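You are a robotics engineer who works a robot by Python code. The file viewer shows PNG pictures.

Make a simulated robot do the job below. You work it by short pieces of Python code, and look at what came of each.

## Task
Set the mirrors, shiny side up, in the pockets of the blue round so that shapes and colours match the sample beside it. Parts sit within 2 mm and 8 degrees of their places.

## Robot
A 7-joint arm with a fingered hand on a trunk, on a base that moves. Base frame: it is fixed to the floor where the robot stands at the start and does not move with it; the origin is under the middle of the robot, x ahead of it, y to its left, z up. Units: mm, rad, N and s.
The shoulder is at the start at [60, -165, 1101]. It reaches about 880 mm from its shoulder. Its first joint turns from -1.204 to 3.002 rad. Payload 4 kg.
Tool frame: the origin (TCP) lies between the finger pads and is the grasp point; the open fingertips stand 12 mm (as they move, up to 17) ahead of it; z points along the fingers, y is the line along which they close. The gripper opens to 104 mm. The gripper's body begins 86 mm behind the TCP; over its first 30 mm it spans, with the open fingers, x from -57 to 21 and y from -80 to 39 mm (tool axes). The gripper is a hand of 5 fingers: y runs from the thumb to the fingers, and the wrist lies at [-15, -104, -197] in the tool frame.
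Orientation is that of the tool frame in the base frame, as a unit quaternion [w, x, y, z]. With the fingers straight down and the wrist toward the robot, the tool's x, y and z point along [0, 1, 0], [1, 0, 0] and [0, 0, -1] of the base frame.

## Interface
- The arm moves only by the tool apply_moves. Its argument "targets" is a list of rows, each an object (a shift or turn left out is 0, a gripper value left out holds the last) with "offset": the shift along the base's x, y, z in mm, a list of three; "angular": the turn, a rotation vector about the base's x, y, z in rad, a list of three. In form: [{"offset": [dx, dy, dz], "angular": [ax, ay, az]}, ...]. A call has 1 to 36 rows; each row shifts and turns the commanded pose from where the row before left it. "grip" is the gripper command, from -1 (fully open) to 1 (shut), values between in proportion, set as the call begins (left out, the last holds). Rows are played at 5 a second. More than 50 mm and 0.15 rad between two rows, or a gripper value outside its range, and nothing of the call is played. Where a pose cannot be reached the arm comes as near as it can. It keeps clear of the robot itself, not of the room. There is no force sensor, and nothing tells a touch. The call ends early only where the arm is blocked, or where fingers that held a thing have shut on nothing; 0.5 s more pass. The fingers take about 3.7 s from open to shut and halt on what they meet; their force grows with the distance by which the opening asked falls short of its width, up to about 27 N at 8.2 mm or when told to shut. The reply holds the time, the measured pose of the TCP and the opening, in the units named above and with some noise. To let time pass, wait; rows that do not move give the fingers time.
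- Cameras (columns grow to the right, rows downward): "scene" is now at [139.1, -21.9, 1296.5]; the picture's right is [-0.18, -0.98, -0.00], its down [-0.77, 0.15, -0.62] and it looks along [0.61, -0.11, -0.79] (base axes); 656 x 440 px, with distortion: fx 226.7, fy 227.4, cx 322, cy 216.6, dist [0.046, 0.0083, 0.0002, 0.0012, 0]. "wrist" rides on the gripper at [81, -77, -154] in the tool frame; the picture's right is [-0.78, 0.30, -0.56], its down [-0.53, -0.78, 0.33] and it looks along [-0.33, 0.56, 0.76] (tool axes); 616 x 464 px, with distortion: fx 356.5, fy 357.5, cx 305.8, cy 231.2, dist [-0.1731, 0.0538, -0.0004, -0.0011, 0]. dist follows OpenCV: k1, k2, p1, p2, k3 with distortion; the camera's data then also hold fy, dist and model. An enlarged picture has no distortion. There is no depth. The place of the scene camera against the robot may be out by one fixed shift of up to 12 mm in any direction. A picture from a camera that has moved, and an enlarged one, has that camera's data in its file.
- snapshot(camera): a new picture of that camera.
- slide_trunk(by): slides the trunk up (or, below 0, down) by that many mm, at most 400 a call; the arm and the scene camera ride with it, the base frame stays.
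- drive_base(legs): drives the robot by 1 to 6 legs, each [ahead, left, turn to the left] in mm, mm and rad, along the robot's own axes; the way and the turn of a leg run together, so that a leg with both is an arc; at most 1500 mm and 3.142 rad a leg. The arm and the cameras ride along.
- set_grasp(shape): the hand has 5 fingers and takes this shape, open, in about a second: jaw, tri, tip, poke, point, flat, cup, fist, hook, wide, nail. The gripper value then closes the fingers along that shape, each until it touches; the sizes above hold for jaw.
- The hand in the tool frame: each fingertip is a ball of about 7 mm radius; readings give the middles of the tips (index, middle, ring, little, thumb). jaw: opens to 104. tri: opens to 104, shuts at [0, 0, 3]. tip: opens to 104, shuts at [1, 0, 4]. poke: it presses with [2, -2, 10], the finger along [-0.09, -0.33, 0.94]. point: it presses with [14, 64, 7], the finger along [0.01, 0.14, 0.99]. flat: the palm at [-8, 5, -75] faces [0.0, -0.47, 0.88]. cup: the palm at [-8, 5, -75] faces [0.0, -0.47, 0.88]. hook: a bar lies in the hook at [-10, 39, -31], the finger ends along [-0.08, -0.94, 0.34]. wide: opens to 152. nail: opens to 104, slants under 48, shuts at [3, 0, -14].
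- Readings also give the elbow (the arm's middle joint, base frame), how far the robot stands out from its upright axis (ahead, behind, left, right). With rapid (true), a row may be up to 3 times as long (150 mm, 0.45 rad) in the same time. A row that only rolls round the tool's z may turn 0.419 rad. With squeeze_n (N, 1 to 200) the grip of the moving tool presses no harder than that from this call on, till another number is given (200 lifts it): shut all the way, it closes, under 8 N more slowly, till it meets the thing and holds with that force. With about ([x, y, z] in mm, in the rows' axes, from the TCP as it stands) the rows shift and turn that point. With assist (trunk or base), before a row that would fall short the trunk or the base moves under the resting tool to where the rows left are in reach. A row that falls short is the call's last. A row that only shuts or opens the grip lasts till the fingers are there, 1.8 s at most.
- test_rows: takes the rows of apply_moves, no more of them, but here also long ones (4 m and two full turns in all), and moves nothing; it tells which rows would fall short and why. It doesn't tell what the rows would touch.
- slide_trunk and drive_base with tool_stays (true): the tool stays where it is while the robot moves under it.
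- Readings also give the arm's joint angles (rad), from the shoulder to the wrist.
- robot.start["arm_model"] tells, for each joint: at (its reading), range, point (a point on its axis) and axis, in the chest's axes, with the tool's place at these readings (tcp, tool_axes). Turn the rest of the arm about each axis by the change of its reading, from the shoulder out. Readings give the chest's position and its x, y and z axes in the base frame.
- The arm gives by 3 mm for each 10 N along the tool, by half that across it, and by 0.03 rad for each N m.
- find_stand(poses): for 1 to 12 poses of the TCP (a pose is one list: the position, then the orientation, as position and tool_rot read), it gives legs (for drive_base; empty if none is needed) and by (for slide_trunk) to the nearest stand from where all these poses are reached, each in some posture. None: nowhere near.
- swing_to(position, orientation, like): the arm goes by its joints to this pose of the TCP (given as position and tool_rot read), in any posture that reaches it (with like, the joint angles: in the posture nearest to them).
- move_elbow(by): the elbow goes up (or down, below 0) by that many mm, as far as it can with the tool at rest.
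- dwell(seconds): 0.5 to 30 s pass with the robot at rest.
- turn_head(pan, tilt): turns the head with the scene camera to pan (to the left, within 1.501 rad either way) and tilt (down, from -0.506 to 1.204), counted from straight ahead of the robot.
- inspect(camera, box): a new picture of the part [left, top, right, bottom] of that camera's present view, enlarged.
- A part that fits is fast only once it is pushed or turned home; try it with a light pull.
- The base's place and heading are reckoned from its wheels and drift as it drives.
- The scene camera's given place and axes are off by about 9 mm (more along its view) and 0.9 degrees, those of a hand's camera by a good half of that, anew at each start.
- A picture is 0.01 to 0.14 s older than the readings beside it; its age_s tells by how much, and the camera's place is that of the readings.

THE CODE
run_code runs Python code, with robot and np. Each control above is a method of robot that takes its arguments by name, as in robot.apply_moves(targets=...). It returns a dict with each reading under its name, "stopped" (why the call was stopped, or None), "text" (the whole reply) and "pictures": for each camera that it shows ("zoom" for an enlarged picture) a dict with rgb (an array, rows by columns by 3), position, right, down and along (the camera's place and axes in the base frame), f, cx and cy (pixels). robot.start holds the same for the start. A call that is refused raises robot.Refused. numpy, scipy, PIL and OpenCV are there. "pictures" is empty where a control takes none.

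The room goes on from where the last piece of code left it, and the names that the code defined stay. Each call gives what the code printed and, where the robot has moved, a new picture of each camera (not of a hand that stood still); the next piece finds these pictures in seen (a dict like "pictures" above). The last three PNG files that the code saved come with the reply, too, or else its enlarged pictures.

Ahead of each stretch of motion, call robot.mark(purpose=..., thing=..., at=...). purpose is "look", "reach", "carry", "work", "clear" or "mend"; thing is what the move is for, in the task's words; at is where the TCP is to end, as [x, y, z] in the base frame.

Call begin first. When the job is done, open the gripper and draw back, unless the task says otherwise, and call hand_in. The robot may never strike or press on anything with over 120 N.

Request:
begin()

```text
The code runs in /workdir/runs/start0.
time_s: 0.0
position: [295.3, -476.8, 1090.9]
tool_rot: [0.0, 0.708, 0.706, 0.0]
width: 103.9
shape: jaw
fingertips: [[6.6, 57.9, 3.0], [-11.2, 59.2, 3.5], [-27.5, 58.8, -0.6], [-42.8, 56.9, -19.1], [-0.2, -59.1, 2.6]]
joint angles: [1.468, 2.063, -0.892, 1.979, 1.868, -1.436, 0.012]
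elbow: [-86.0, -473.0, 1129.7]
trunk travel left (down, up): [-596.0, 314.0]
robot x, y, heading: [-0.8, 1.2, 0.002]
stands out: [372.0, 240.0, 240.0, 551.0]
chest position: [-0.1, -4.9, 1101.5]
chest axes: [[1.0, 0.0, 0.0], [0.0, 1.0, 0.0041], [0.0, -0.0041, 1.0]]
head pan, tilt: [-0.185, 0.906]
at 0 s; pictures: scene, wrist
```

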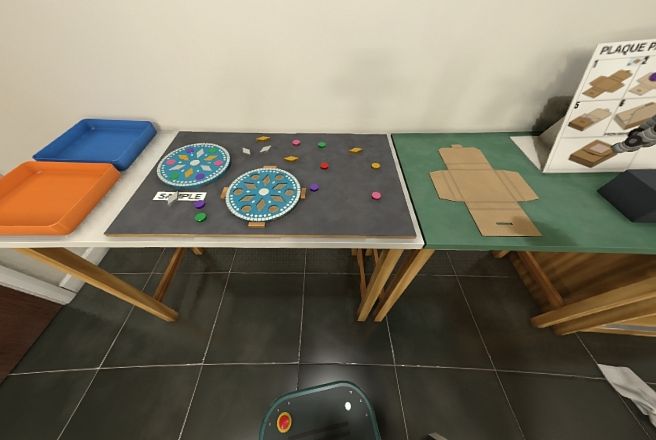

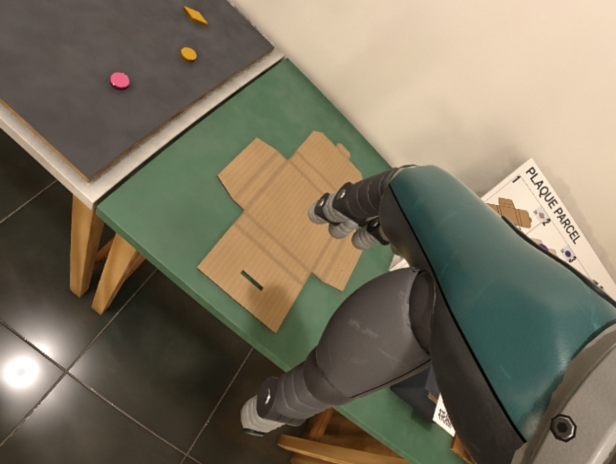

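```python
import numpy as np, cv2
from PIL import Image
print(robot.start.keys())
print(robot.start['arm_model'])
print({k:v for k,v in robot.start['pictures']['scene'].items() if k!='rgb'})
Z={}
for n,b in dict(sample=[148,130,240,200],round=[215,160,315,235],loose=[235,125,395,215]).items():
    r=robot.inspect(camera='scene',box=b)
    p=r['pictures']['zoom'];Z[n]=p
    print(n,p['rgb'].shape,{k:v for k,v in p.items() if k!='rgb'})
    Image.fromarray(p['rgb']).save(n+'.png')
print(r['text'])
```

```text
dict_keys(['stopped', 'text', 'time_s', 'position', 'tool_rot', 'width', 'shape', 'fingertips', 'joint angles', 'elbow', 'trunk travel left (down, up)', 'robot x, y, heading', 'stands out', 'chest position', 'chest axes', 'head pan, tilt', 'pictures', 'arm_model'])
{'at': [1.46765, 2.0628, -0.89169, 1.97851, 1.86663, -1.43606, 0.01152], 'range': [[-1.15192, 2.96706], [-0.40143, 2.56563], [-2.56563, 2.56563], [0.03491, 2.51327], [-2.86234, 2.86234], [-2.00713, 2.00713], [-3.00197, 3.00197]], 'point': [[60.0, -90.5, 0.3], [60.0, -160.5, 0.6], [12.1, -250.4, 5.9], [-84.8, -467.4, 29.4], [1.7, -485.0, 84.9], [191.5, -482.0, 191.4], [224.6, -482.4, 147.5]], 'axis': [[0.0, -1.0, 0.0041], [-0.1029, -0.0041, -0.9947], [-0.4699, -0.8812, 0.0522], [-0.4706, 0.3001, 0.8297], [0.8719, 0.014, 0.4894], [0.0078, -0.9999, 0.0147], [0.6023, -0.007, -0.7983]], 'slides': [False, False, False, False, False, False, False], 'tcp': [296.0, -468.6, -5.9], 'tool_axes': [[0.0013, 1.0, -0.0078], [1.0, -0.0013, 0.0006], [0.0005, -0.0078, -1.0]]}
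{'position': array([ 139.1,  -21.9, 1296.5]), 'right': array([-0.1837, -0.983 , -0.004 ]), 'down': array([-0.7731,  0.147 , -0.6171]), 'along': array([ 0.6072, -0.1102, -0.7869]), 'f': 226.7, 'cx': 322.0, 'cy': 216.6, 'fy': 227.4, 'dist': array([0.046 , 0.0083, 0.0002, 0.0012, 0.    ]), 'model': 'radial', 'age_s': 0.025}
sample (444, 656, 3) {'position': array([ 139.1,  -21.9, 1296.5]), 'right': array([-0.1837, -0.983 , -0.004 ]), 'down': array([-0.7731,  0.147 , -0.6171]), 'along': array([ 0.6072, -0.1102, -0.7869]), 'f': 1454.5, 'cx': 1132.1, 'cy': 547.4, 'age_s': 0.025}
round (444, 656, 3) {'position': array([ 139.1,  -21.9, 1296.5]), 'right': array([-0.1837, -0.983 , -0.004 ]), 'down': array([-0.7731,  0.147 , -0.6171]), 'along': array([ 0.6072, -0.1102, -0.7869]), 'f': 1348.9, 'cx': 663.9, 'cy': 334.6, 'age_s': 0.025}
loose (444, 656, 3) {'position': array([ 139.1,  -21.9, 1296.5]), 'right': array([-0.1837, -0.983 , -0.004 ]), 'down': array([-0.7731,  0.147 , -0.6171]), 'along': array([ 0.6072, -0.1102, -0.7869]), 'f': 935.0, 'cx': 356.6, 'cy': 412.1, 'age_s': 0.025}
4.12 times; it has an f, cx and cy of its own
at 0 s; pictures: sample.png, round.png, loose.png
```

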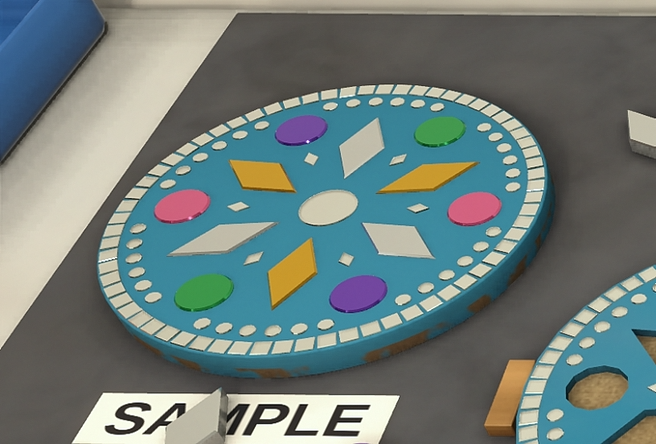

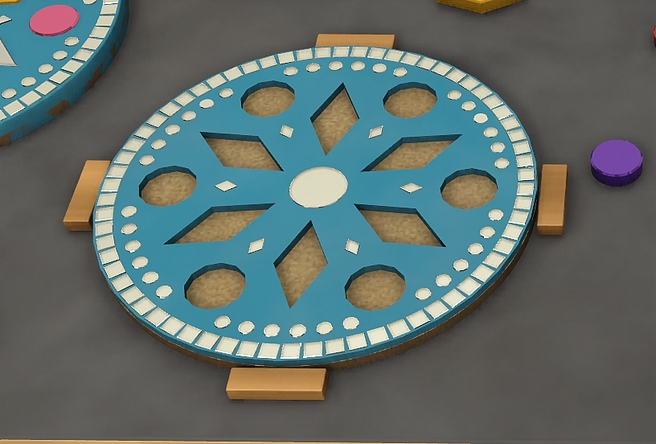

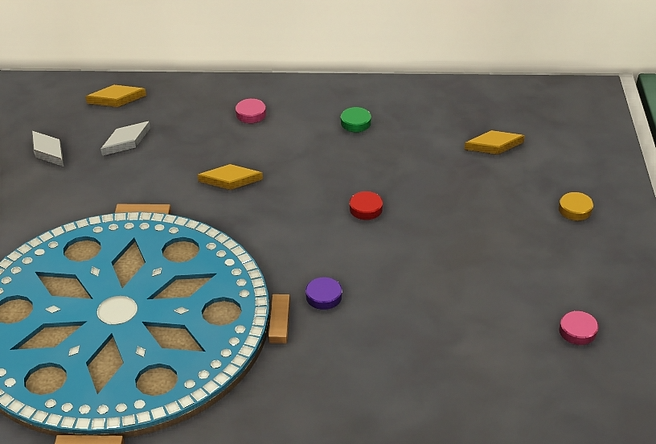

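```python
for n,b in dict(left=[140,175,230,235],far=[235,128,325,170],right=[305,135,395,205]).items():
    r=robot.inspect(camera='scene',box=b)
    p=r['pictures']['zoom'];Z[n]=p
    print(n,p['rgb'].shape,{k:v for k,v in p.items() if k in('f','cx','cy')})
    Image.fromarray(p['rgb']).save(n+'.png')
```

```text
left (444, 656, 3) {'f': 1695.4, 'cx': 1330.9, 'cy': 307.7}
far (444, 656, 3) {'f': 1664.3, 'cx': 633.7, 'cy': 713.1}
right (444, 656, 3) {'f': 1451.2, 'cx': 150.1, 'cy': 517.5}
at 0 s; pictures: left.png, far.png, right.png
```

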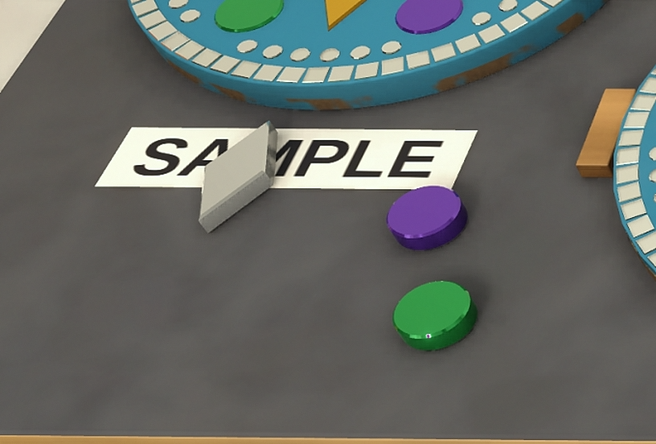

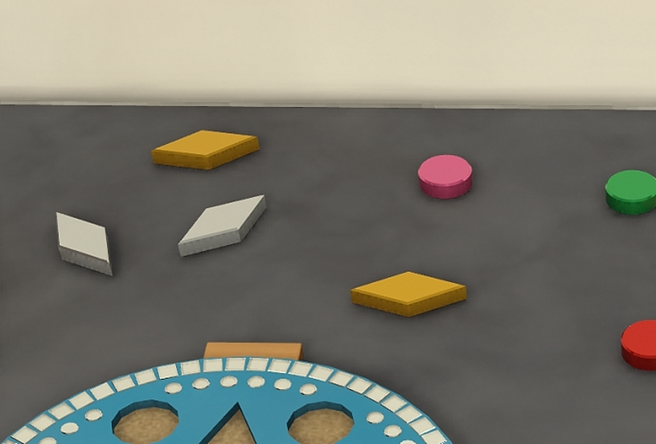

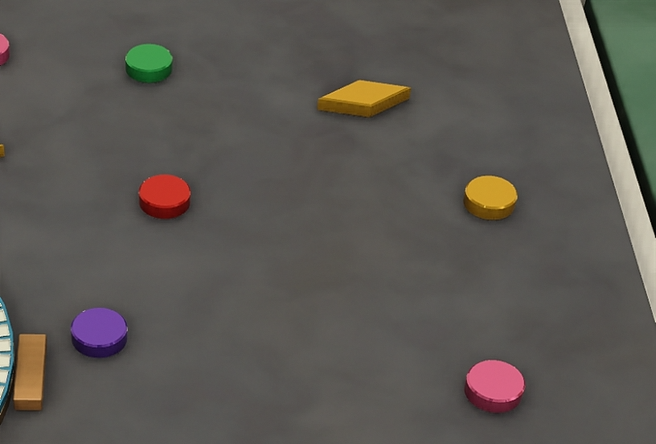

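```python
from scipy.spatial.transform import Rotation as Rot
from scipy.optimize import least_squares
np.set_printoptions(precision=3,suppress=True,linewidth=150)
def Kmat(p): return np.array([[p['f'],0,p['cx']],[0,p.get('fy',p['f']),p['cy']],[0,0,1.]])
def Rc(p):
    R=np.array([p['right'],p['down'],p['along']]).T
    u,s,vt=np.linalg.svd(R); return u@vt
def dist(p): return np.array(p['dist'],float) if 'dist' in p and p['dist'] is not None else np.zeros(5)
def norm_pts(p,uv):
    uv=np.array(uv,float).reshape(-1,1,2)
    n=cv2.undistortPointsIter(uv,Kmat(p),dist(p),None,None,(3,50,1e-9)).reshape(-1,2)
    return np.c_[n,np.ones(len(n))]
def rays(p,uv):
    d=norm_pts(p,uv)@Rc(p).T
    return d/np.linalg.norm(d,axis=1,keepdims=True)
def onz(p,uv,z):
    d=rays(p,uv);o=np.array(p['position']);return o+d*((z-o[2])/d[:,2])[:,None]
def proj(p,X):
    X=np.array(X,float).reshape(-1,3);c=(X-p['position'])@Rc(p)
    return cv2.projectPoints(c,np.zeros(3),np.zeros(3),Kmat(p),dist(p))[0].reshape(-1,2)
def tri(obs):
    A=np.zeros((3,3));b=np.zeros(3)
    for p,uv in obs:
        d=rays(p,uv)[0];M=np.eye(3)-np.outer(d,d);A+=M;b+=M@p['position']
    X=np.linalg.solve(A,b)
    return X,[float(np.linalg.norm(np.cross(X-p['position'],rays(p,uv)[0]))) for p,uv in obs]
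W0=robot.start['pictures']['wrist'];S0=robot.start['pictures']['scene']
print({k:v for k,v in W0.items() if k!='rgb'})
r=robot.inspect(camera='wrist',box=[90,0,230,100]);Z['w0']=r['pictures']['zoom'];Image.fromarray(Z['w0']['rgb']).save('w0.png')
print(tri([(W0,[120,79]),(Z['right'],[495,382])]))
print(tri([(W0,[188.5,53]),(Z['right'],[491,192])]))
print(tri([(W0,[195,14]),(Z['right'],[364,94])]))
print(tri([(W0,[90,179]),(S0,[416,236])]))
print(tri([(W0,[274,48]),(S0,[387,134])]))
```

```text
{'position': array([ 218.5, -396.4, 1245.6]), 'right': array([ 0.294, -0.777,  0.556]), 'down': array([-0.778, -0.533, -0.333]), 'along': array([ 0.555, -0.335, -0.762]), 'f': 356.5, 'cx': 305.8, 'cy': 231.2, 'fy': 357.5, 'dist': array([-0.173,  0.054, -0.   , -0.001,  0.   ]), 'model': 'radial', 'age_s': 0.016}
(array([ 540.208, -245.466,  842.202]), [4.2488407994329025, 4.248840799433032])
(array([ 658.759, -284.223,  843.718]), [3.6591296675128278, 3.6591296675127065])
(array([ 744.818, -245.126,  844.464]), [3.680464726686388, 3.6804647266867176])
(array([ 402.175, -300.085,  831.172]), [4.312329030366681, 4.312329030366648])
(array([ 818.582, -381.26 ,  838.735]), [3.3804533010541227, 3.380453301054002])
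at 0 s; pictures: w0.png
```

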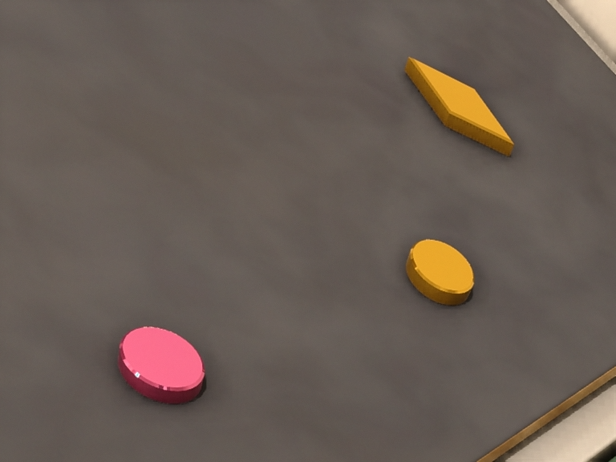

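```python
def ortho(p,z,x0,x1,y0,y1,s):
    xs=x1-(np.arange(int((x1-x0)*s))+.5)/s; ys=y1-(np.arange(int((y1-y0)*s))+.5)/s
    Y,X=np.meshgrid(ys,xs);P=np.stack([X,Y,np.full_like(X,z)],-1).reshape(-1,3)
    c=(P-p['position'])@Rc(p);x=c[:,0]/c[:,2];y=c[:,1]/c[:,2];k=dist(p);r2=x*x+y*y
    g=1+k[0]*r2+k[1]*r2**2+k[4]*r2**3
    xd=x*g+2*k[2]*x*y+k[3]*(r2+2*x*x);yd=y*g+k[2]*(r2+2*y*y)+2*k[3]*x*y
    u=(xd*p['f']+p['cx']).reshape(X.shape).astype('f4');v=(yd*p.get('fy',p['f'])+p['cy']).reshape(X.shape).astype('f4')
    h,w=p['rgb'].shape[:2]
    m=(u>1)&(u<w-2)&(v>1)&(v<h-2)&(c[:,2].reshape(X.shape)>0)
    return cv2.remap(p['rgb'],u,v,cv2.INTER_CUBIC)*m[...,None],m
tiles=[]
for v in range(120,240,55):
    for u in range(135,400,85):
        tiles.append(robot.inspect(camera='scene',box=[u,v,u+105,v+71])['pictures']['zoom'])
def mosaic(ts,z,*a):
    out=None
    for t in ts:
        im,m=ortho(t,z,*a)
        if out is None: out=im.astype('u1')
        else: out[m]=im[m]
    return out
T0=tiles
M=mosaic(T0,843,430,930,-330,400,2)
Image.fromarray(M).save('map.png')
for n,p,uv in [('S1',Z['left'],[236,173]),('pu1',Z['left'],[425,210]),('g1',Z['left'],[433,309]),('S2',Z['far'],[82,236]),('S3',Z['far'],[221,218]),('G1',Z['far'],[205,142]),('G2',Z['far'],[409,288]),('pk1',Z['far'],[445,169]),('g2',Z['right'],[149,58]),('G3',Z['right'],[364,94]),('pu2',Z['right'],[99,327]),('pk2',Z['right'],[495,382]),('round',Z['round'],[319,187]),('sample',Z['sample'],[328,207])]:
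    print(n,onz(p,uv,843))
```

```text
S1 [[624.641 294.455 843.   ]]
pu1 [[593.015 224.188 843.   ]]
g1 [[545.603 215.167 843.   ]]
S2 [[801.973 107.36  843.   ]]
S3 [[803.692  45.71  843.   ]]
G1 [[865.637  51.196 843.   ]]
G2 [[737.358 -32.761 843.   ]]
pk1 [[822.204 -58.222 843.   ]]
g2 [[ 792.388 -141.523  843.   ]]
G3 [[ 740.646 -244.399  843.   ]]
pu2 [[598.621 -82.888 843.   ]]
pk2 [[ 533.889 -243.965  843.   ]]
round [[605.469  57.031 843.   ]]
sample [[769.246 260.577 843.   ]]
at 0 s; pictures: map.png
```

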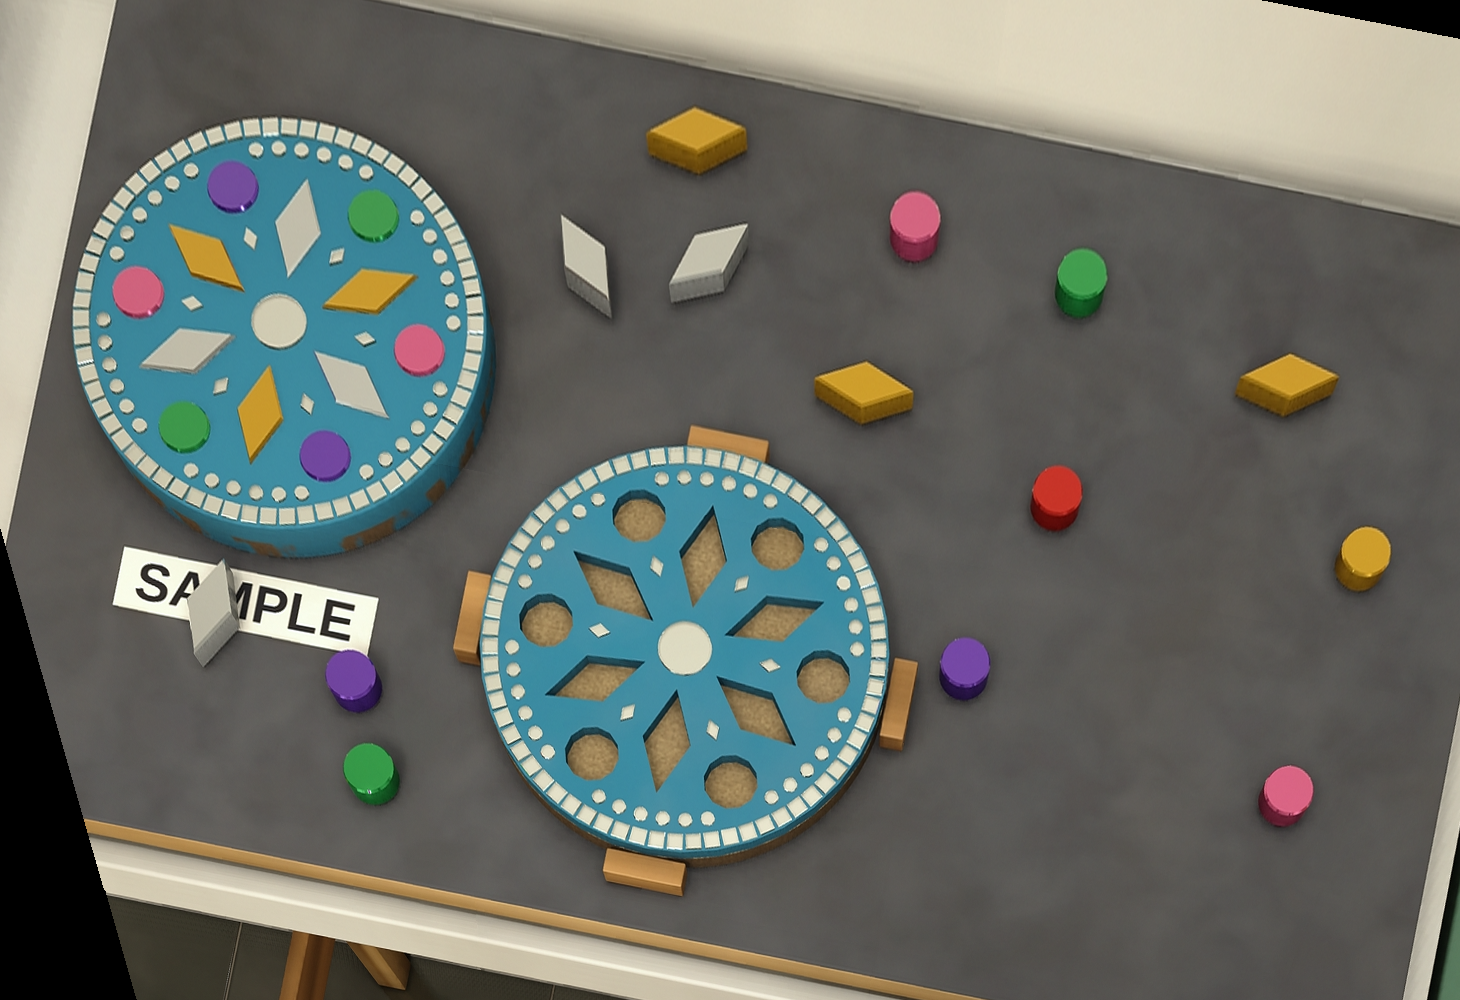

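```python
r=robot.inspect(camera='wrist',box=[200,0,400,150]);Image.fromarray(r['pictures']['zoom']['rgb']).save('a.png')
r=robot.inspect(camera='scene',box=[0,90,440,440]);Image.fromarray(r['pictures']['zoom']['rgb']).save('b.png')
a=robot.inspect(camera='wrist',box=[290,165,410,255])['pictures']['zoom']['rgb']
b=robot.inspect(camera='wrist',box=[220,360,340,450])['pictures']['zoom']['rgb']
Image.fromarray(np.hstack([a,b])).save('c.png')
print(onz(S0,[[172,320],[361,320],[378,320],[198,253],[320,382]],0))
print(onz(S0,[[0,247],[423,249],[391,133],[160,130],[178,131],[387,134],[105,234],[416,237]],835))
```

```text
[[ 610.294  698.293    0.   ]
 [ 417.36  -278.861    0.   ]
 [ 401.623 -367.235    0.   ]
 [ 997.974  629.968    0.   ]
 [ 203.299  -18.679    0.   ]]
[[ 543.808  614.09   835.   ]
 [ 359.113 -297.202  835.   ]
 [ 821.04  -397.884  835.   ]
 [ 986.587  408.343  835.   ]
 [ 971.109  347.053  835.   ]
 [ 818.064 -381.942  835.   ]
 [ 539.864  425.866  835.   ]
 [ 392.5   -295.92   835.   ]]
at 0 s; pictures: a.png, b.png, c.png
```

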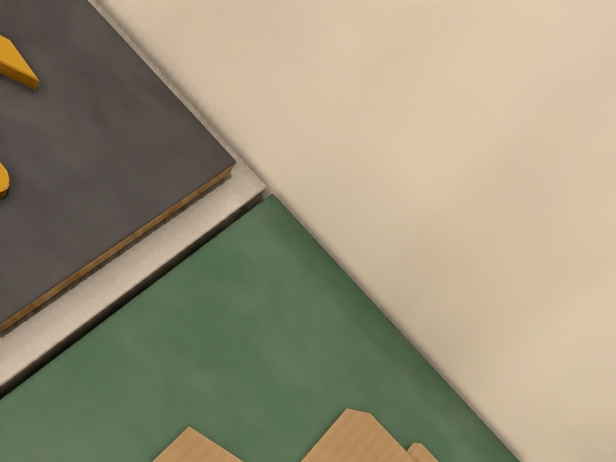

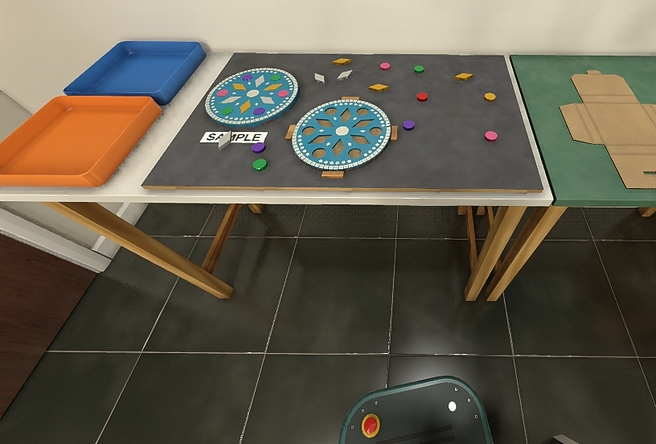

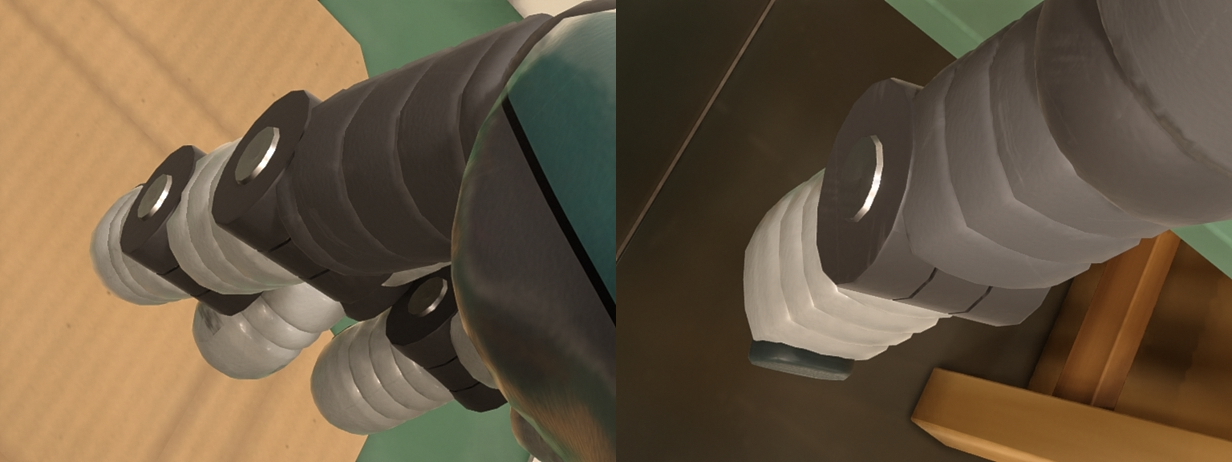

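```python
AM=robot.start['arm_model']
def fk(q):
    pts=np.array(AM['point'],float);ax=np.array(AM['axis'],float);t=np.array(AM['tcp'],float);R=np.array(AM['tool_axes'],float).T
    for i in range(7):
        Q=Rot.from_rotvec(ax[i]/np.linalg.norm(ax[i])*(q[i]-AM['at'][i])).as_matrix();o=pts[i].copy()
        pts[i+1:]=(pts[i+1:]-o)@Q.T+o;ax[i+1:]=ax[i+1:]@Q.T;t=Q@(t-o)+o;R=Q@R
    return t,R,pts
def Rdown(psi):
    c,s=np.cos(psi),np.sin(psi);return np.array([[-s,c,0],[c,s,0],[0,0,-1.]]).T
def quat(R):
    q=Rot.from_matrix(R).as_quat();return [float(q[3]),*map(float,q[:3])]
def Rq(q): return Rot.from_quat([*q[1:],q[0]]).as_matrix()
rng=np.array(AM['range']);mid=rng.mean(1);half=(rng[:,1]-rng[:,0])/2
def ik(p,R,q0=AM['at']):
    def f(q):
        t,Rr,pts=fk(q);return np.r_[t-p,300*Rot.from_matrix(Rr@R.T).as_rotvec(),1.0*((q-mid)/half)**3]
    s=least_squares(f,q0,bounds=(rng[:,0],rng[:,1]),max_nfev=80);return s.x,np.linalg.norm(s.fun[:6])
cases=[(838,222,36),(553,413,61),(571,-133,10),(774,-92,-6),(765,265,-25),(530,176,66),(555,220,6),(605,220,-6),(520,140,70),(492,319,40)]
for su,sv in [(80,200),(80,280),(110,240)]:
    print(su,sv)
    for u,v,ps in cases:
        q,e=ik(np.array([u-su,v-sv,835-1101.]),Rdown(np.radians(ps)))
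        print('  ',u,v,ps,round(e,1),q.round(2),'margin',(half-abs(q-mid)).min().round(2),'elbow',fk(q)[2][3].round())
```

```text
80 200
   838 222 36 0.0 [ 1.34  0.13 -1.18  0.68  1.25 -0.96 -0.16] margin 0.53 elbow [ 392. -187.  -71.]
   553 413 61 0.0 [ 1.28  0.18 -1.45  1.68  1.02 -1.07  0.47] margin 0.58 elbow [ 385. -201.  -93.]
   571 -133 10 0.0 [ 0.59  1.46 -0.74  1.98  1.18 -0.86  0.42] margin 0.53 elbow [ 100. -497.  -32.]
   774 -92 -6 0.0 [ 1.19  0.84 -1.15  1.3   0.96 -1.07  0.58] margin 0.94 elbow [ 286. -402.  -81.]
   765 265 -25 0.0 [ 1.44  0.07 -1.58  1.08  0.82 -1.44  1.52] margin 0.47 elbow [ 398. -164.  -42.]
   530 176 66 0.0 [ 1.09  0.86 -1.22  2.08  1.3  -1.04 -0.01] margin 0.44 elbow [ 272. -407. -101.]
   555 220 6 0.0 [ 1.45  0.56 -1.67  2.13  0.75 -1.44  1.55] margin 0.39 elbow [ 356. -324.  -36.]
   605 220 -6 0.0 [ 1.5   0.47 -1.71  1.94  0.81 -1.47  1.67] margin 0.54 elbow [ 371. -298.  -22.]
   520 140 70 0.0 [ 1.04  0.97 -1.16  2.09  1.42 -1.04 -0.2 ] margin 0.42 elbow [ 243. -430.  -97.]
   492 319 40 0.0 [ 1.34  0.41 -1.58  2.14  0.77 -1.28  1.1 ] margin 0.37 elbow [ 371. -279.  -73.]
80 280
   838 222 36 0.0 [ 1.29  0.29 -1.1   0.77  1.27 -1.01 -0.27] margin 0.69 elbow [ 381. -240.  -81.]
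   553 413 61 0.0 [ 1.23  0.4  -1.39  1.85  1.06 -1.08  0.38] margin 0.66 elbow [ 363. -276. -102.]
   571 -133 10 0.0 [ 0.4   1.56 -0.6   1.8   1.46 -0.73  0.09] margin 0.72 elbow [  81. -500.   -6.]
   774 -92 -6 0.0 [ 1.15  0.89 -1.05  1.15  1.06 -1.01  0.34] margin 0.99 elbow [ 271. -415.  -82.]
   765 265 -25 0.0 [ 1.44  0.29 -1.57  1.26  0.82 -1.41  1.49] margin 0.59 elbow [ 389. -238.  -42.]
   530 176 66 0.0 [ 0.98  1.07 -1.09  2.07  1.47 -1.03 -0.26] margin 0.44 elbow [ 215. -450.  -91.]
   555 220 6 0.0 [ 1.32  0.83 -1.53  2.22  0.72 -1.39  1.36] margin 0.29 elbow [ 297. -397.  -58.]
   605 220 -6 0.0 [ 1.41  0.72 -1.6   2.04  0.75 -1.43  1.51] margin 0.47 elbow [ 326. -369.  -42.]
   520 140 70 0.0 [ 0.9   1.15 -1.    2.06  1.59 -1.05 -0.46] margin 0.45 elbow [ 187. -465.  -85.]
   492 319 40 0.0 [ 1.24  0.68 -1.47  2.27  0.79 -1.24  0.94] margin 0.24 elbow [ 322. -359.  -87.]
110 240
   838 222 36 0.0 [ 1.27  0.33 -1.17  0.99  1.2  -1.01 -0.05] margin 0.73 elbow [ 376. -252.  -88.]
   553 413 61 0.0 [ 1.26  0.3  -1.45  1.87  0.98 -1.11  0.53] margin 0.64 elbow [ 375. -243.  -98.]
   571 -133 10 0.0 [ 0.46  1.65 -0.74  1.99  1.33 -0.67  0.32] margin 0.53 elbow [  68. -500.   20.]
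   774 -92 -6 0.0 [ 1.14  0.97 -1.11  1.39  1.   -1.04  0.54] margin 0.96 elbow [ 252. -430.  -78.]
   765 265 -25 0.0 [ 1.48  0.23 -1.65  1.33  0.86 -1.46  1.62] margin 0.55 elbow [ 394. -220.  -30.]
   530 176 66 0.0 [ 1.01  1.02 -1.16  2.19  1.34 -1.02 -0.06] margin 0.32 elbow [ 229. -441.  -95.]
   555 220 6 0.0 [ 1.41  0.7  -1.66  2.28  0.71 -1.46  1.54] margin 0.23 elbow [ 329. -365.  -43.]
   605 220 -6 0.0 [ 1.48  0.61 -1.7   2.1   0.77 -1.49  1.68] margin 0.41 elbow [ 349. -339.  -26.]
   520 140 70 0.0 [ 0.94  1.12 -1.08  2.19  1.47 -1.02 -0.27] margin 0.32 elbow [ 197. -460.  -87.]
   492 319 40 0.0 [ 1.31  0.54 -1.58  2.3   0.74 -1.3   1.13] margin 0.21 elbow [ 352. -318.  -76.]
at 0 s; pictures: none, as the robot has not moved
```

```python
robot.mark(purpose="reach",thing="the mirrors and the blue round",at=[330,-309,1091])
r=robot.drive_base(legs=[[114,229,-0.202]])
print(r['text'])
last=r
```

```text
time_s: 2.2
position: [335.4, -312.3, 1092.3]
tool_rot: [0.0, 0.777, 0.63, 0.0]
width: 103.9
shape: jaw
fingertips: [[6.6, 57.9, 3.0], [-11.2, 59.2, 3.5], [-27.5, 58.8, -0.6], [-42.8, 56.9, -19.1], [-0.2, -59.1, 2.6]]
joint angles: [1.468, 2.063, -0.892, 1.979, 1.868, -1.436, 0.012]
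elbow: [-35.3, -227.7, 1127.9]
trunk travel left (down, up): [-596.0, 314.0]
robot x, y, heading: [140.6, 215.7, -0.21]
stands out: [372.0, 240.0, 240.0, 551.0]
chest position: [141.2, 213.6, 1100.6]
chest axes: [[0.9792, -0.203, -0.0001], [0.203, 0.9792, 0.0038], [-0.0007, -0.0038, 1.0]]
head pan, tilt: [-0.185, 0.906]
at 2 s; pictures: scene, wrist
```

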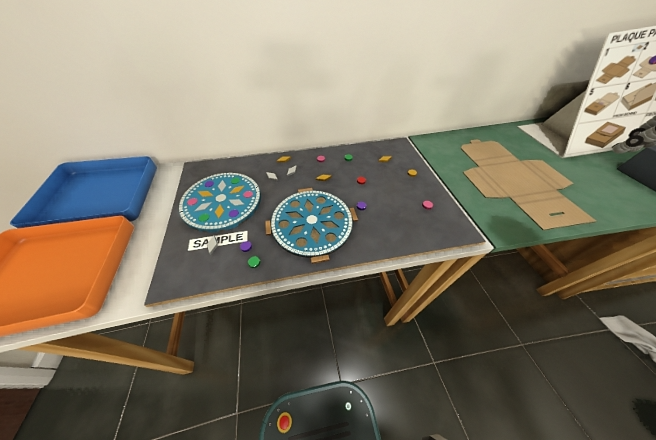

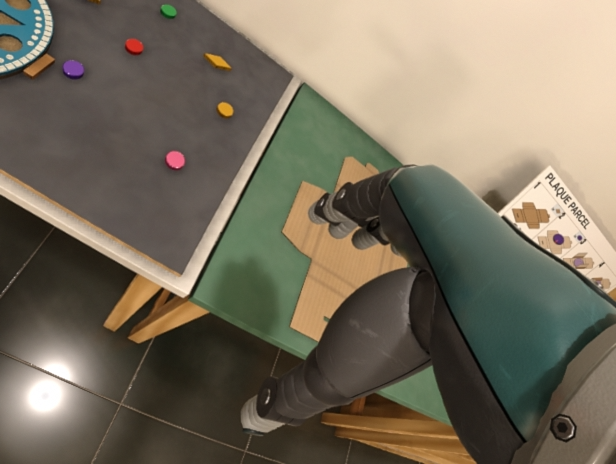

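```python
S1=seen['scene'];W1=seen['wrist']
def zoom(cam,u,v,w=None):
    W,H=(656,440) if cam=='scene' else (616,464)
    w=w or W/6;h=w*H/W
    l=int(round(np.clip(u-w/2,0,W-w)));t=int(round(np.clip(v-h/2,0,H-h)))
    r=robot.inspect(camera=cam,box=[l,t,min(W,int(l+w)),min(H,int(t+h))]);return r['pictures']['zoom']
T1=[zoom('scene',u,v) for v in (170,225,275) for u in (215,295,375,430)]
M=mosaic(T1,843,430,930,-330,400,2)
Image.fromarray(M).save('map.png')
uv1=dict(S1=(212,245),pu1=(246,245),g1=(254,261),S2=(271,176),S3=(292,170),G1=(283,159),G2=(324,178),pk1=(321,158),g2=(348,157),G3=(385,158),pu2=(362,204),pk2=(427,204),red=(361,180),gold=(412,172))
PZ={};ims=[]
for n,(u,v) in uv1.items():
    p=zoom('scene',u,v,40);PZ[n]=p;im=p['rgb'][72:372,178:478].copy();cv2.putText(im,n,(5,25),0,.8,(255,255,255),2);ims.append(im)
ims.append(ims[0]*0)
Image.fromarray(np.vstack([np.hstack(ims[i:i+5]) for i in (0,5,10)])).save('a.png')
r=robot.snapshot(camera='wrist');print(r.keys(),r['text'])
for i in range(4):
    p=robot.snapshot(camera='wrist')['pictures']['wrist'];print(p['position'],p['along'].tolist())
```

```text
dict_keys(['stopped', 'text', 'taken', 'pictures']) taken
[ 275.5 -214.9 1246.1] [0.4777, -0.4403, -0.7602]
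[ 275.5 -214.9 1246.1] [0.4777, -0.4403, -0.7602]
[ 275.5 -214.9 1246.1] [0.4777, -0.4403, -0.7602]
[ 275.5 -214.9 1246.1] [0.4777, -0.4403, -0.7602]
at 2 s; pictures: map.png, a.png
```

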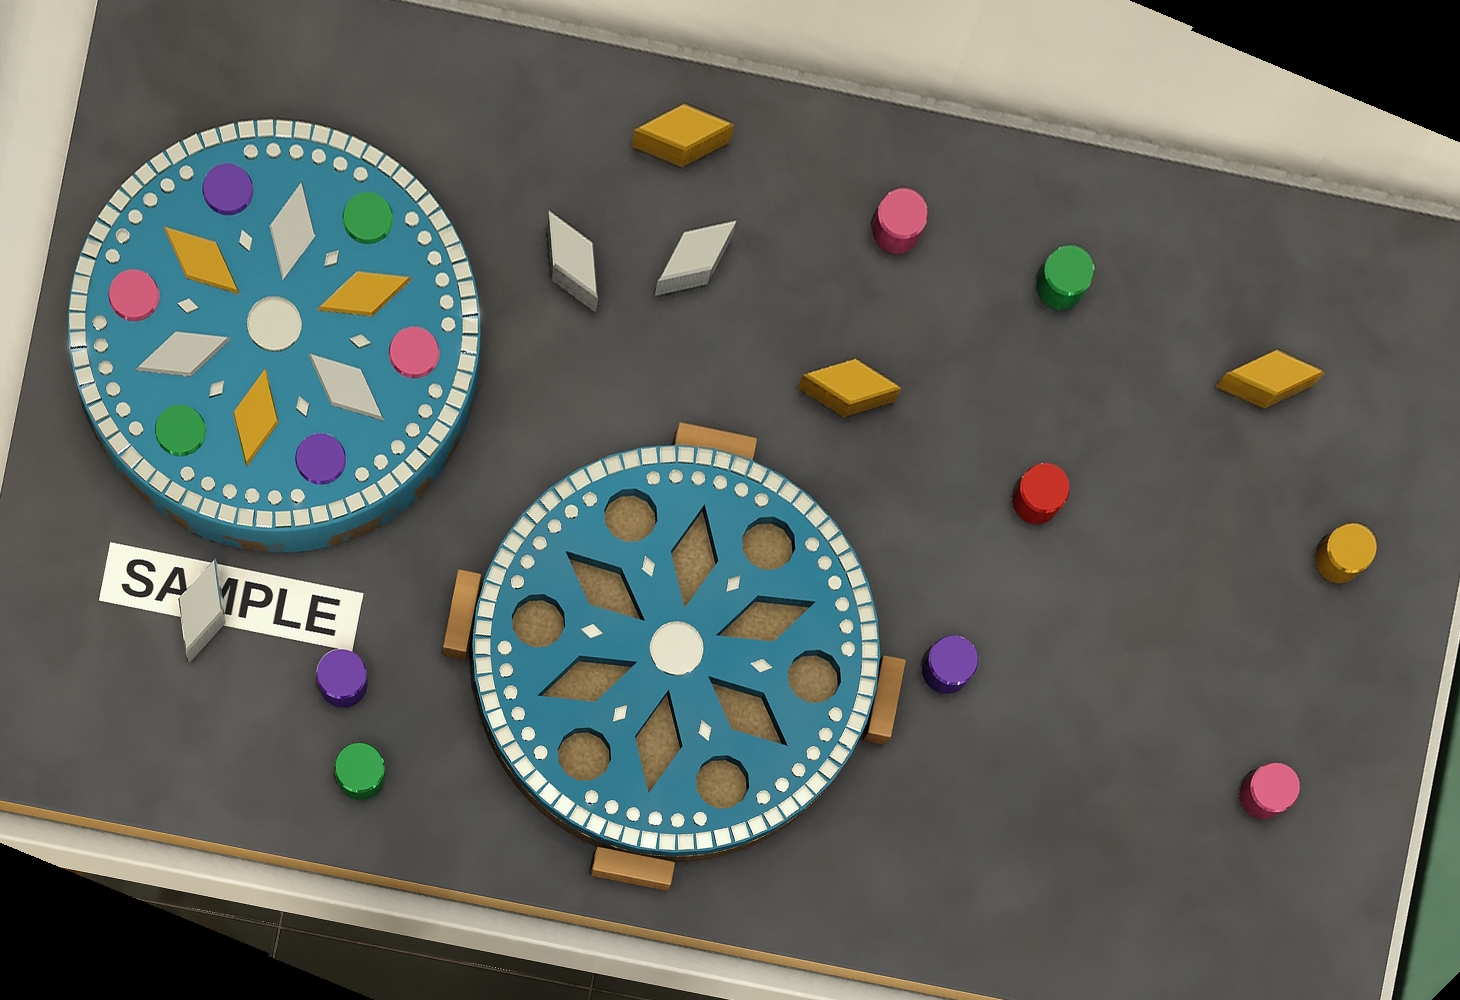

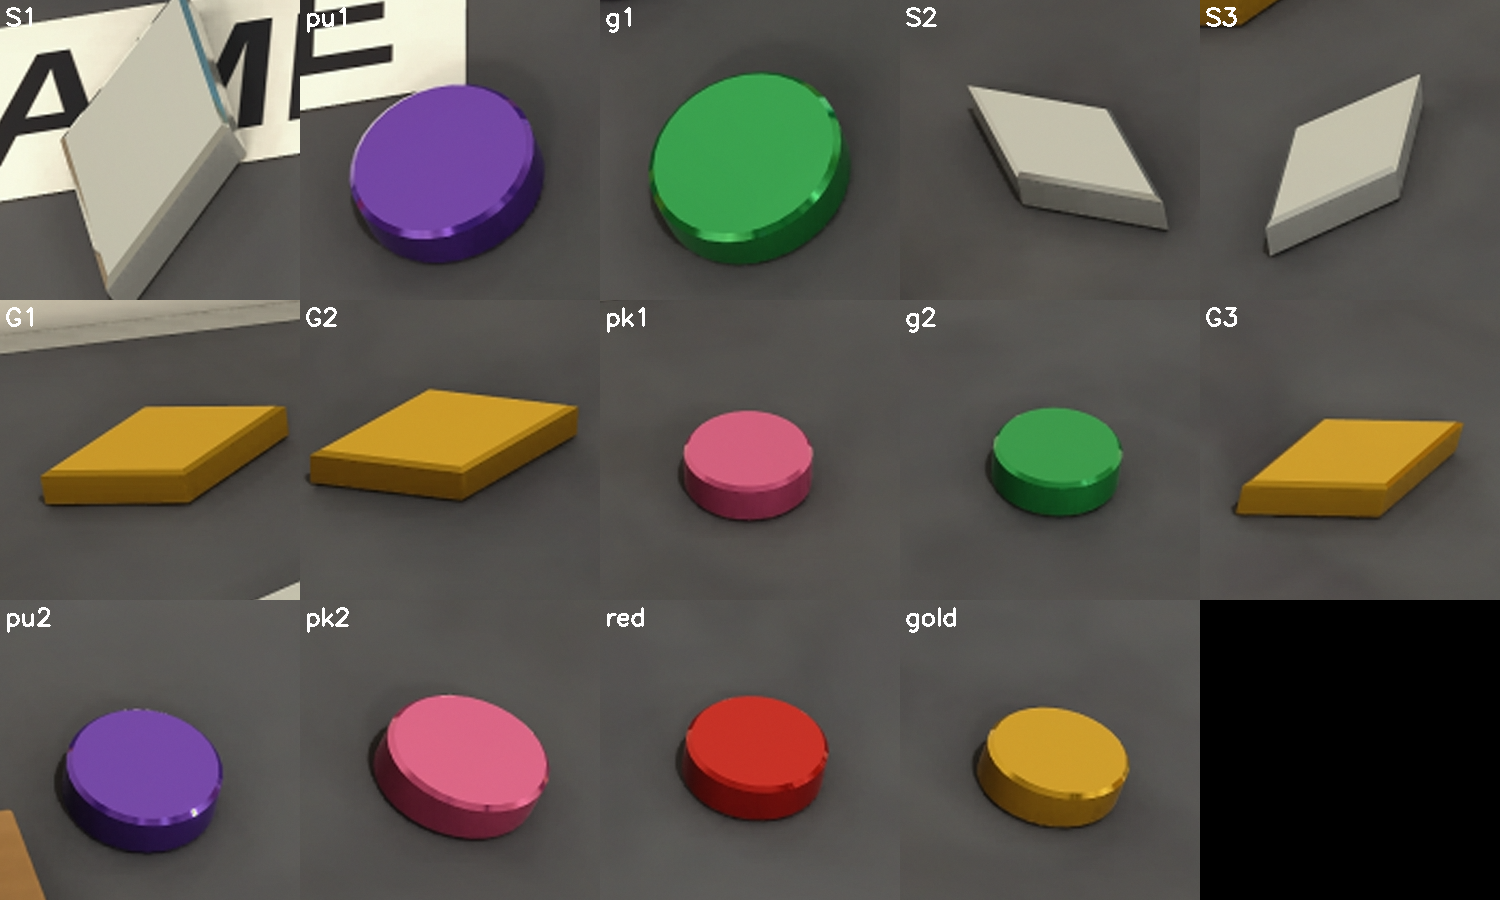

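```python
import time
from scipy.ndimage import map_coordinates,gaussian_filter
def stitch(ts,f):
    lo=np.min([[-t['cx']/t['f'],-t['cy']/t['f']] for t in ts],0);hi=np.max([[(t['rgb'].shape[1]-t['cx'])/t['f'],(t['rgb'].shape[0]-t['cy'])/t['f']] for t in ts],0)
    cx,cy=-lo*f;w,h=((hi-lo)*f).astype(int);out=np.zeros((h,w,3),'u1')
    for t in ts:
        s=f/t['f'];A=np.array([[s,0,cx-s*t['cx']],[0,s,cy-s*t['cy']]])
        m=np.zeros(t['rgb'].shape[:2],'u1');m[3:-3,3:-3]=255
        m=cv2.warpAffine(m,A,(w,h))>250;im=cv2.warpAffine(t['rgb'],A,(w,h),flags=cv2.INTER_CUBIC);out[m]=im[m]
    p={k:ts[0][k] for k in('position','right','down','along')};p.update(rgb=out,f=f,cx=cx,cy=cy);return p
def bigwrist():
    ts=[zoom('wrist',u,v,200) for v in (75,180,285,389) for u in (100,240,380,516) if not(u==516 and v>200)]
    return stitch(ts,1000.)
t=time.time();BW1=bigwrist();print(time.time()-t,BW1['rgb'].shape)
BS1=stitch(T1,1360.)
Image.fromarray(BW1['rgb']).save('a.png');Image.fromarray(BS1['rgb']).save('b.png')
print([t['f'] for t in T1])
```

```text
24.454642295837402 (1506, 2008, 3)
[1390.7, 1369.1, 1380.9, 1392.2, 1386.3, 1369.1, 1380.9, 1389.3, 1390.7, 1371.1, 1380.9, 1390.7]
at 2 s; pictures: b.png
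```

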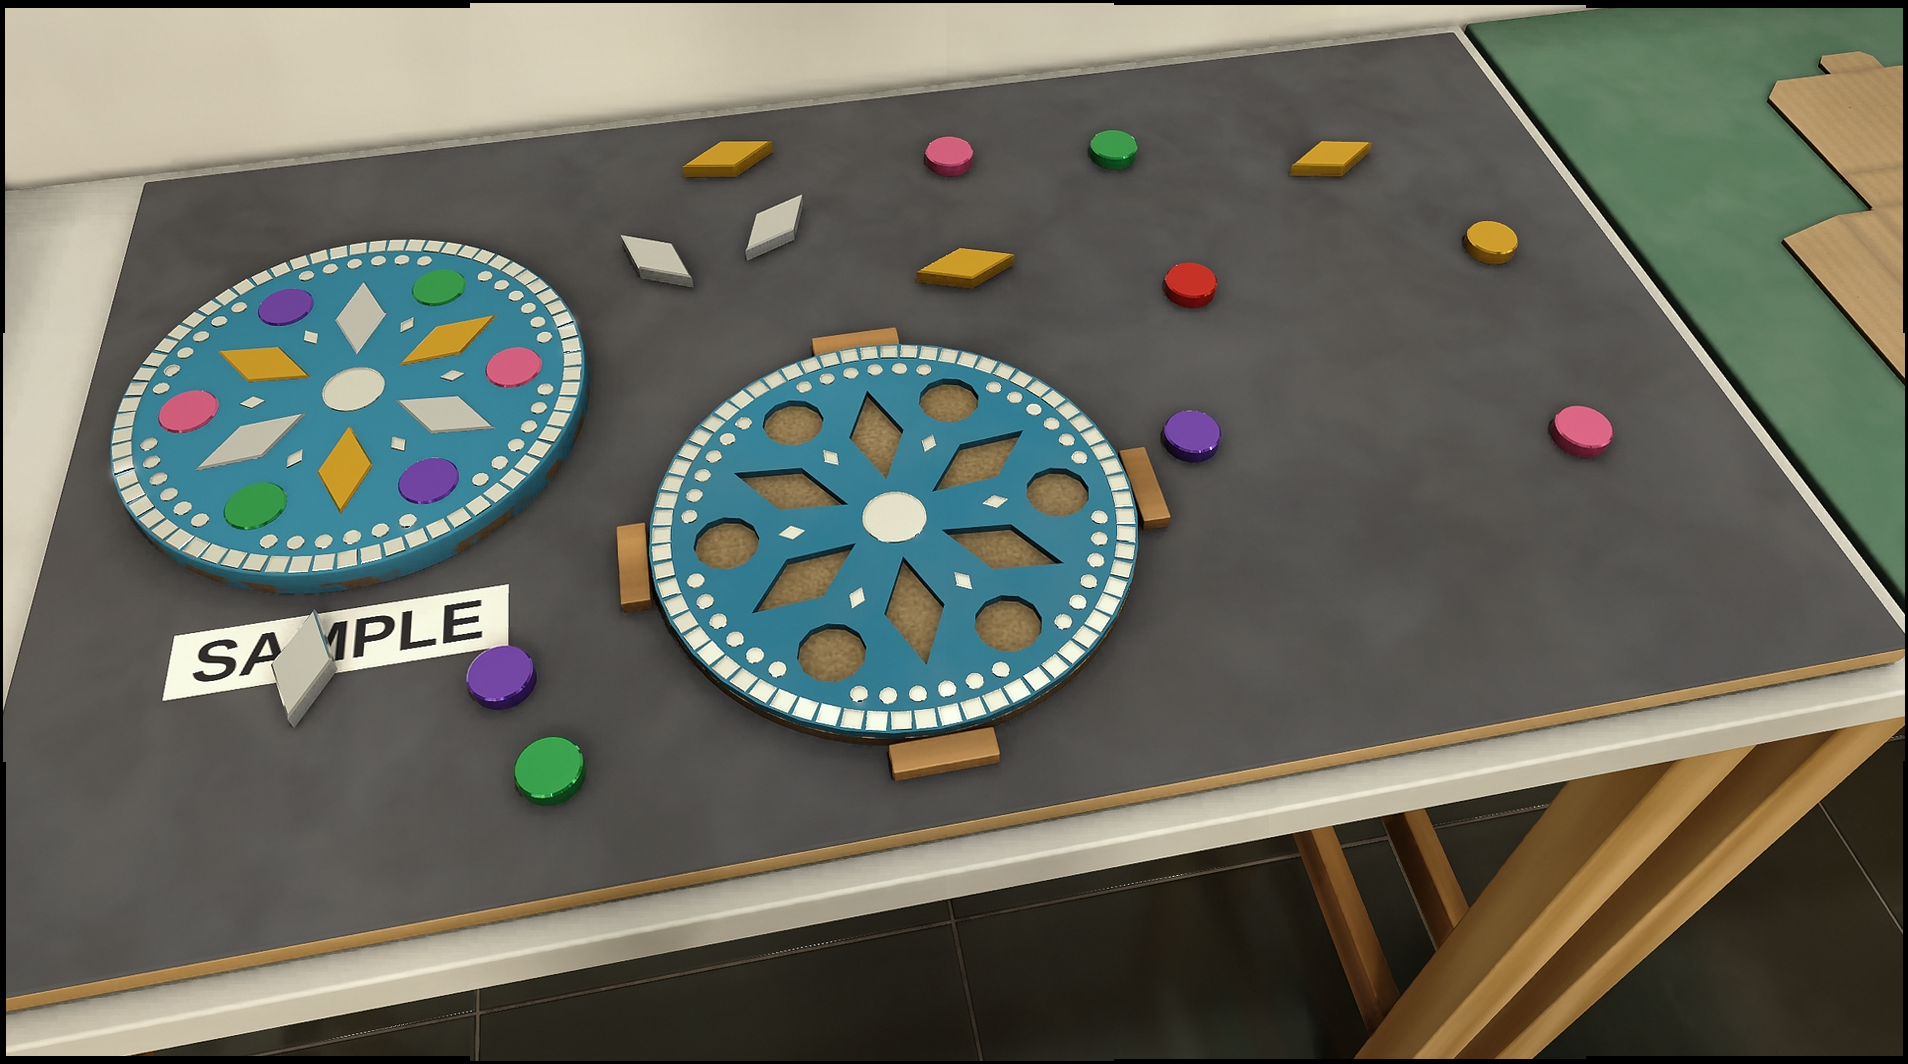

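```python
print(tri([(W1,[176,158.5]),(BS1,[1583,426])]))
def g_of(w): return float(np.clip(1-2*w/104,-1,1))
cmd_p=np.array(last['position'],float);cmd_R=Rq(last['tool_rot'])
LOG=[]
def rows_for(path,R1,step=40,astep=0.12,ease=True,rot_end=1.0,rot_start=0.0):
    P=np.vstack([cmd_p,np.array(path,float).reshape(-1,3)])
    for _ in range(4 if len(P)>2 else 0):
        Q=[P[0]]
        for a,b in zip(P[:-1],P[1:]):
            L=np.linalg.norm(b-a);k=min(.25,25/max(L,1e-6));Q+=[a+k*(b-a),b-k*(b-a)]
        P=np.array(Q+[P[-1]])
    s=np.r_[0,np.cumsum(np.linalg.norm(np.diff(P,axis=0),axis=1))]
    rv=Rot.from_matrix(R1@cmd_R.T).as_rotvec()
    n=max(1,int(np.ceil(s[-1]/step)))
    while True:
        t=np.linspace(0,1,n+1)
        if ease and n>2: t=.35*t+.65*(3*t**2-2*t**3)
        X=np.c_[[np.interp(t*s[-1],s,P[:,i]) for i in range(3)]].T
        a=np.clip((t-rot_start)/(rot_end-rot_start),0,1)
        d=np.diff(X,axis=0);da=np.diff(a)[:,None]*rv
        if np.linalg.norm(d,axis=1).max()<=min(step*1.15,49) and np.linalg.norm(da,axis=1).max()<=astep: break
        n+=1
    return [dict(offset=o.tolist(),angular=w.tolist()) for o,w in zip(d,da)]
def play(rows,**kw):
    global cmd_p,cmd_R,last
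    r=robot.apply_moves(targets=rows,**kw)
    for w in rows:
        cmd_p=cmd_p+np.array(w.get('offset',[0,0,0]));cmd_R=Rot.from_rotvec(w.get('angular',[0,0,0])).as_matrix()@cmd_R
    last=r;LOG.append((cmd_p.copy(),cmd_R.copy(),{k:v for k,v in r.items() if k!='pictures'}))
    print('t',r['time_s'],'cmd',cmd_p,'meas',r['position'],'rot err',Rot.from_matrix(Rq(r['tool_rot'])@cmd_R.T).as_rotvec(),'w',r['width'],'stopped',r['stopped'])
    return r
def go(path,R1=None,step=40,astep=.12,rot_end=1.,rot_start=0.,**kw):
    return play(rows_for(path,cmd_R if R1 is None else R1,step,astep,True,rot_end,rot_start),**kw)
ST=[dict(r=last,big=BW1,w=W1)]
robot.mark(purpose="reach",thing="pink round mirror",at=[538,-240,900])
r=robot.set_grasp(shape='nail');print(r['text'])
r=go([[500,-252,975],[538,-240,905]],Rdown(np.radians(25)),grip=g_of(36))
print(r['text'])
```

```text
(array([ 541.889, -239.37 ,  844.48 ]), [5.39943838179517, 5.399438381795273])
time_s: 3.1
position: [335.4, -312.4, 1091.9]
tool_rot: [-0.001, 0.777, 0.63, 0.0]
width: 97.6
shape: nail
fingertips: [[0.7, 57.8, 1.6], [-8.8, -3.4, -45.5], [-24.9, -7.0, -52.5], [-35.8, -9.5, -56.7], [-0.2, -59.1, 2.6]]
joint angles: [1.468, 2.063, -0.892, 1.977, 1.868, -1.435, 0.01]
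elbow: [-35.0, -230.0, 1126.4]
trunk travel left (down, up): [-596.0, 314.0]
robot x, y, heading: [141.0, 216.2, -0.21]
stands out: [363.0, 240.0, 240.0, 551.0]
chest position: [141.3, 213.8, 1100.6]
chest axes: [[0.9791, -0.2032, 0.0], [0.2032, 0.9791, 0.0041], [-0.0009, -0.004, 1.0]]
head pan, tilt: [-0.185, 0.906]
t 6.2 cmd [ 538. -240.  905.] meas [538.4, -238.4, 903.5] rot err [0.004 0.002 0.003] w 36.2 stopped None
time_s: 6.2
position: [538.4, -238.4, 903.5]
tool_rot: [-0.002, 0.536, 0.844, 0.001]
width: 36.2
shape: nail
fingertips: [[2.1, 25.4, -14.1], [-9.0, -4.2, -47.2], [-24.8, -7.3, -55.0], [-36.8, -7.9, -61.5], [0.9, -26.3, -15.6]]
joint angles: [1.23, 1.534, -1.216, 1.812, 1.822, -0.991, -0.443]
elbow: [130.8, -292.5, 1095.5]
joints allow a turn about the tool's z of: [3.142, -2.618]
trunk travel left (down, up): [-596.0, 314.0]
robot x, y, heading: [140.9, 216.2, -0.21]
stands out: [537.0, 240.0, 240.0, 568.0]
chest position: [141.9, 212.8, 1102.3]
chest axes: [[0.9791, -0.2032, -0.0014], [0.2032, 0.9791, 0.004], [0.0006, -0.0042, 1.0]]
head pan, tilt: [-0.185, 0.906]
at 6 s; pictures: scene, wrist
```

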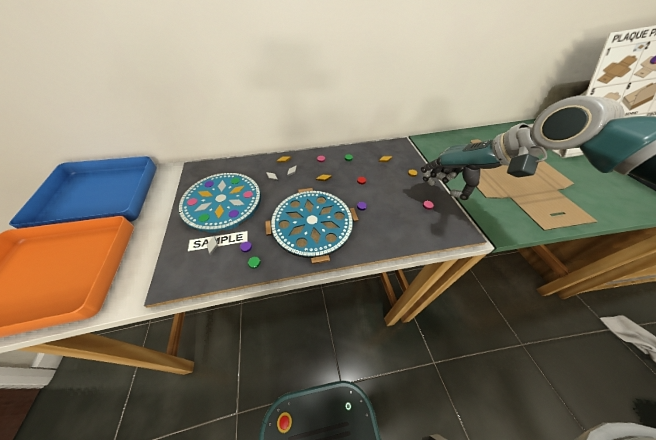

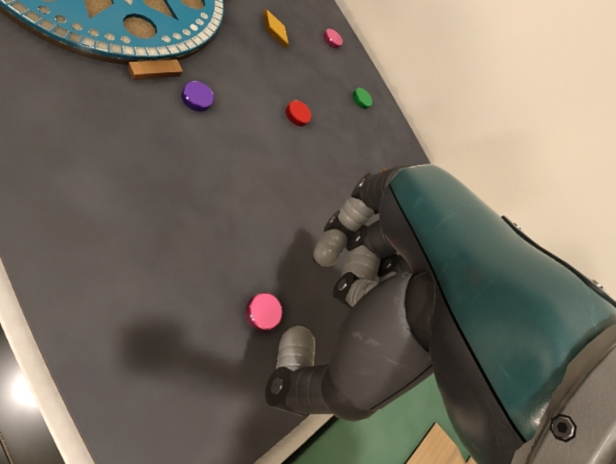

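```python
_k=[0]
def show(im,scale=1):
    if isinstance(im,dict): im=im['rgb']
    if scale!=1: im=cv2.resize(im,None,fx=scale,fy=scale,interpolation=cv2.INTER_AREA if scale<1 else cv2.INTER_CUBIC)
    _k[0]+=1;Image.fromarray(im.astype('u1')).save('v%03d.png'%_k[0])
ST.append(dict(r=last,big=bigwrist(),w=seen['wrist'],s=seen['scene']))
zs=zoom('scene',445,185);ST[-1]['sz']=zs
show(zs,2);show(ST[-1]['big'],.8)
print(seen['wrist']['position'],last['pictures'].keys(),[p['position'] for p in last['pictures'].values()],ST[-1]['big']['position'])
```

```text
[ 434.4 -197.  1056.9] dict_keys([]) [] [ 434.4 -197.  1056.9]
at 6 s; pictures: v001.png, v002.png
```

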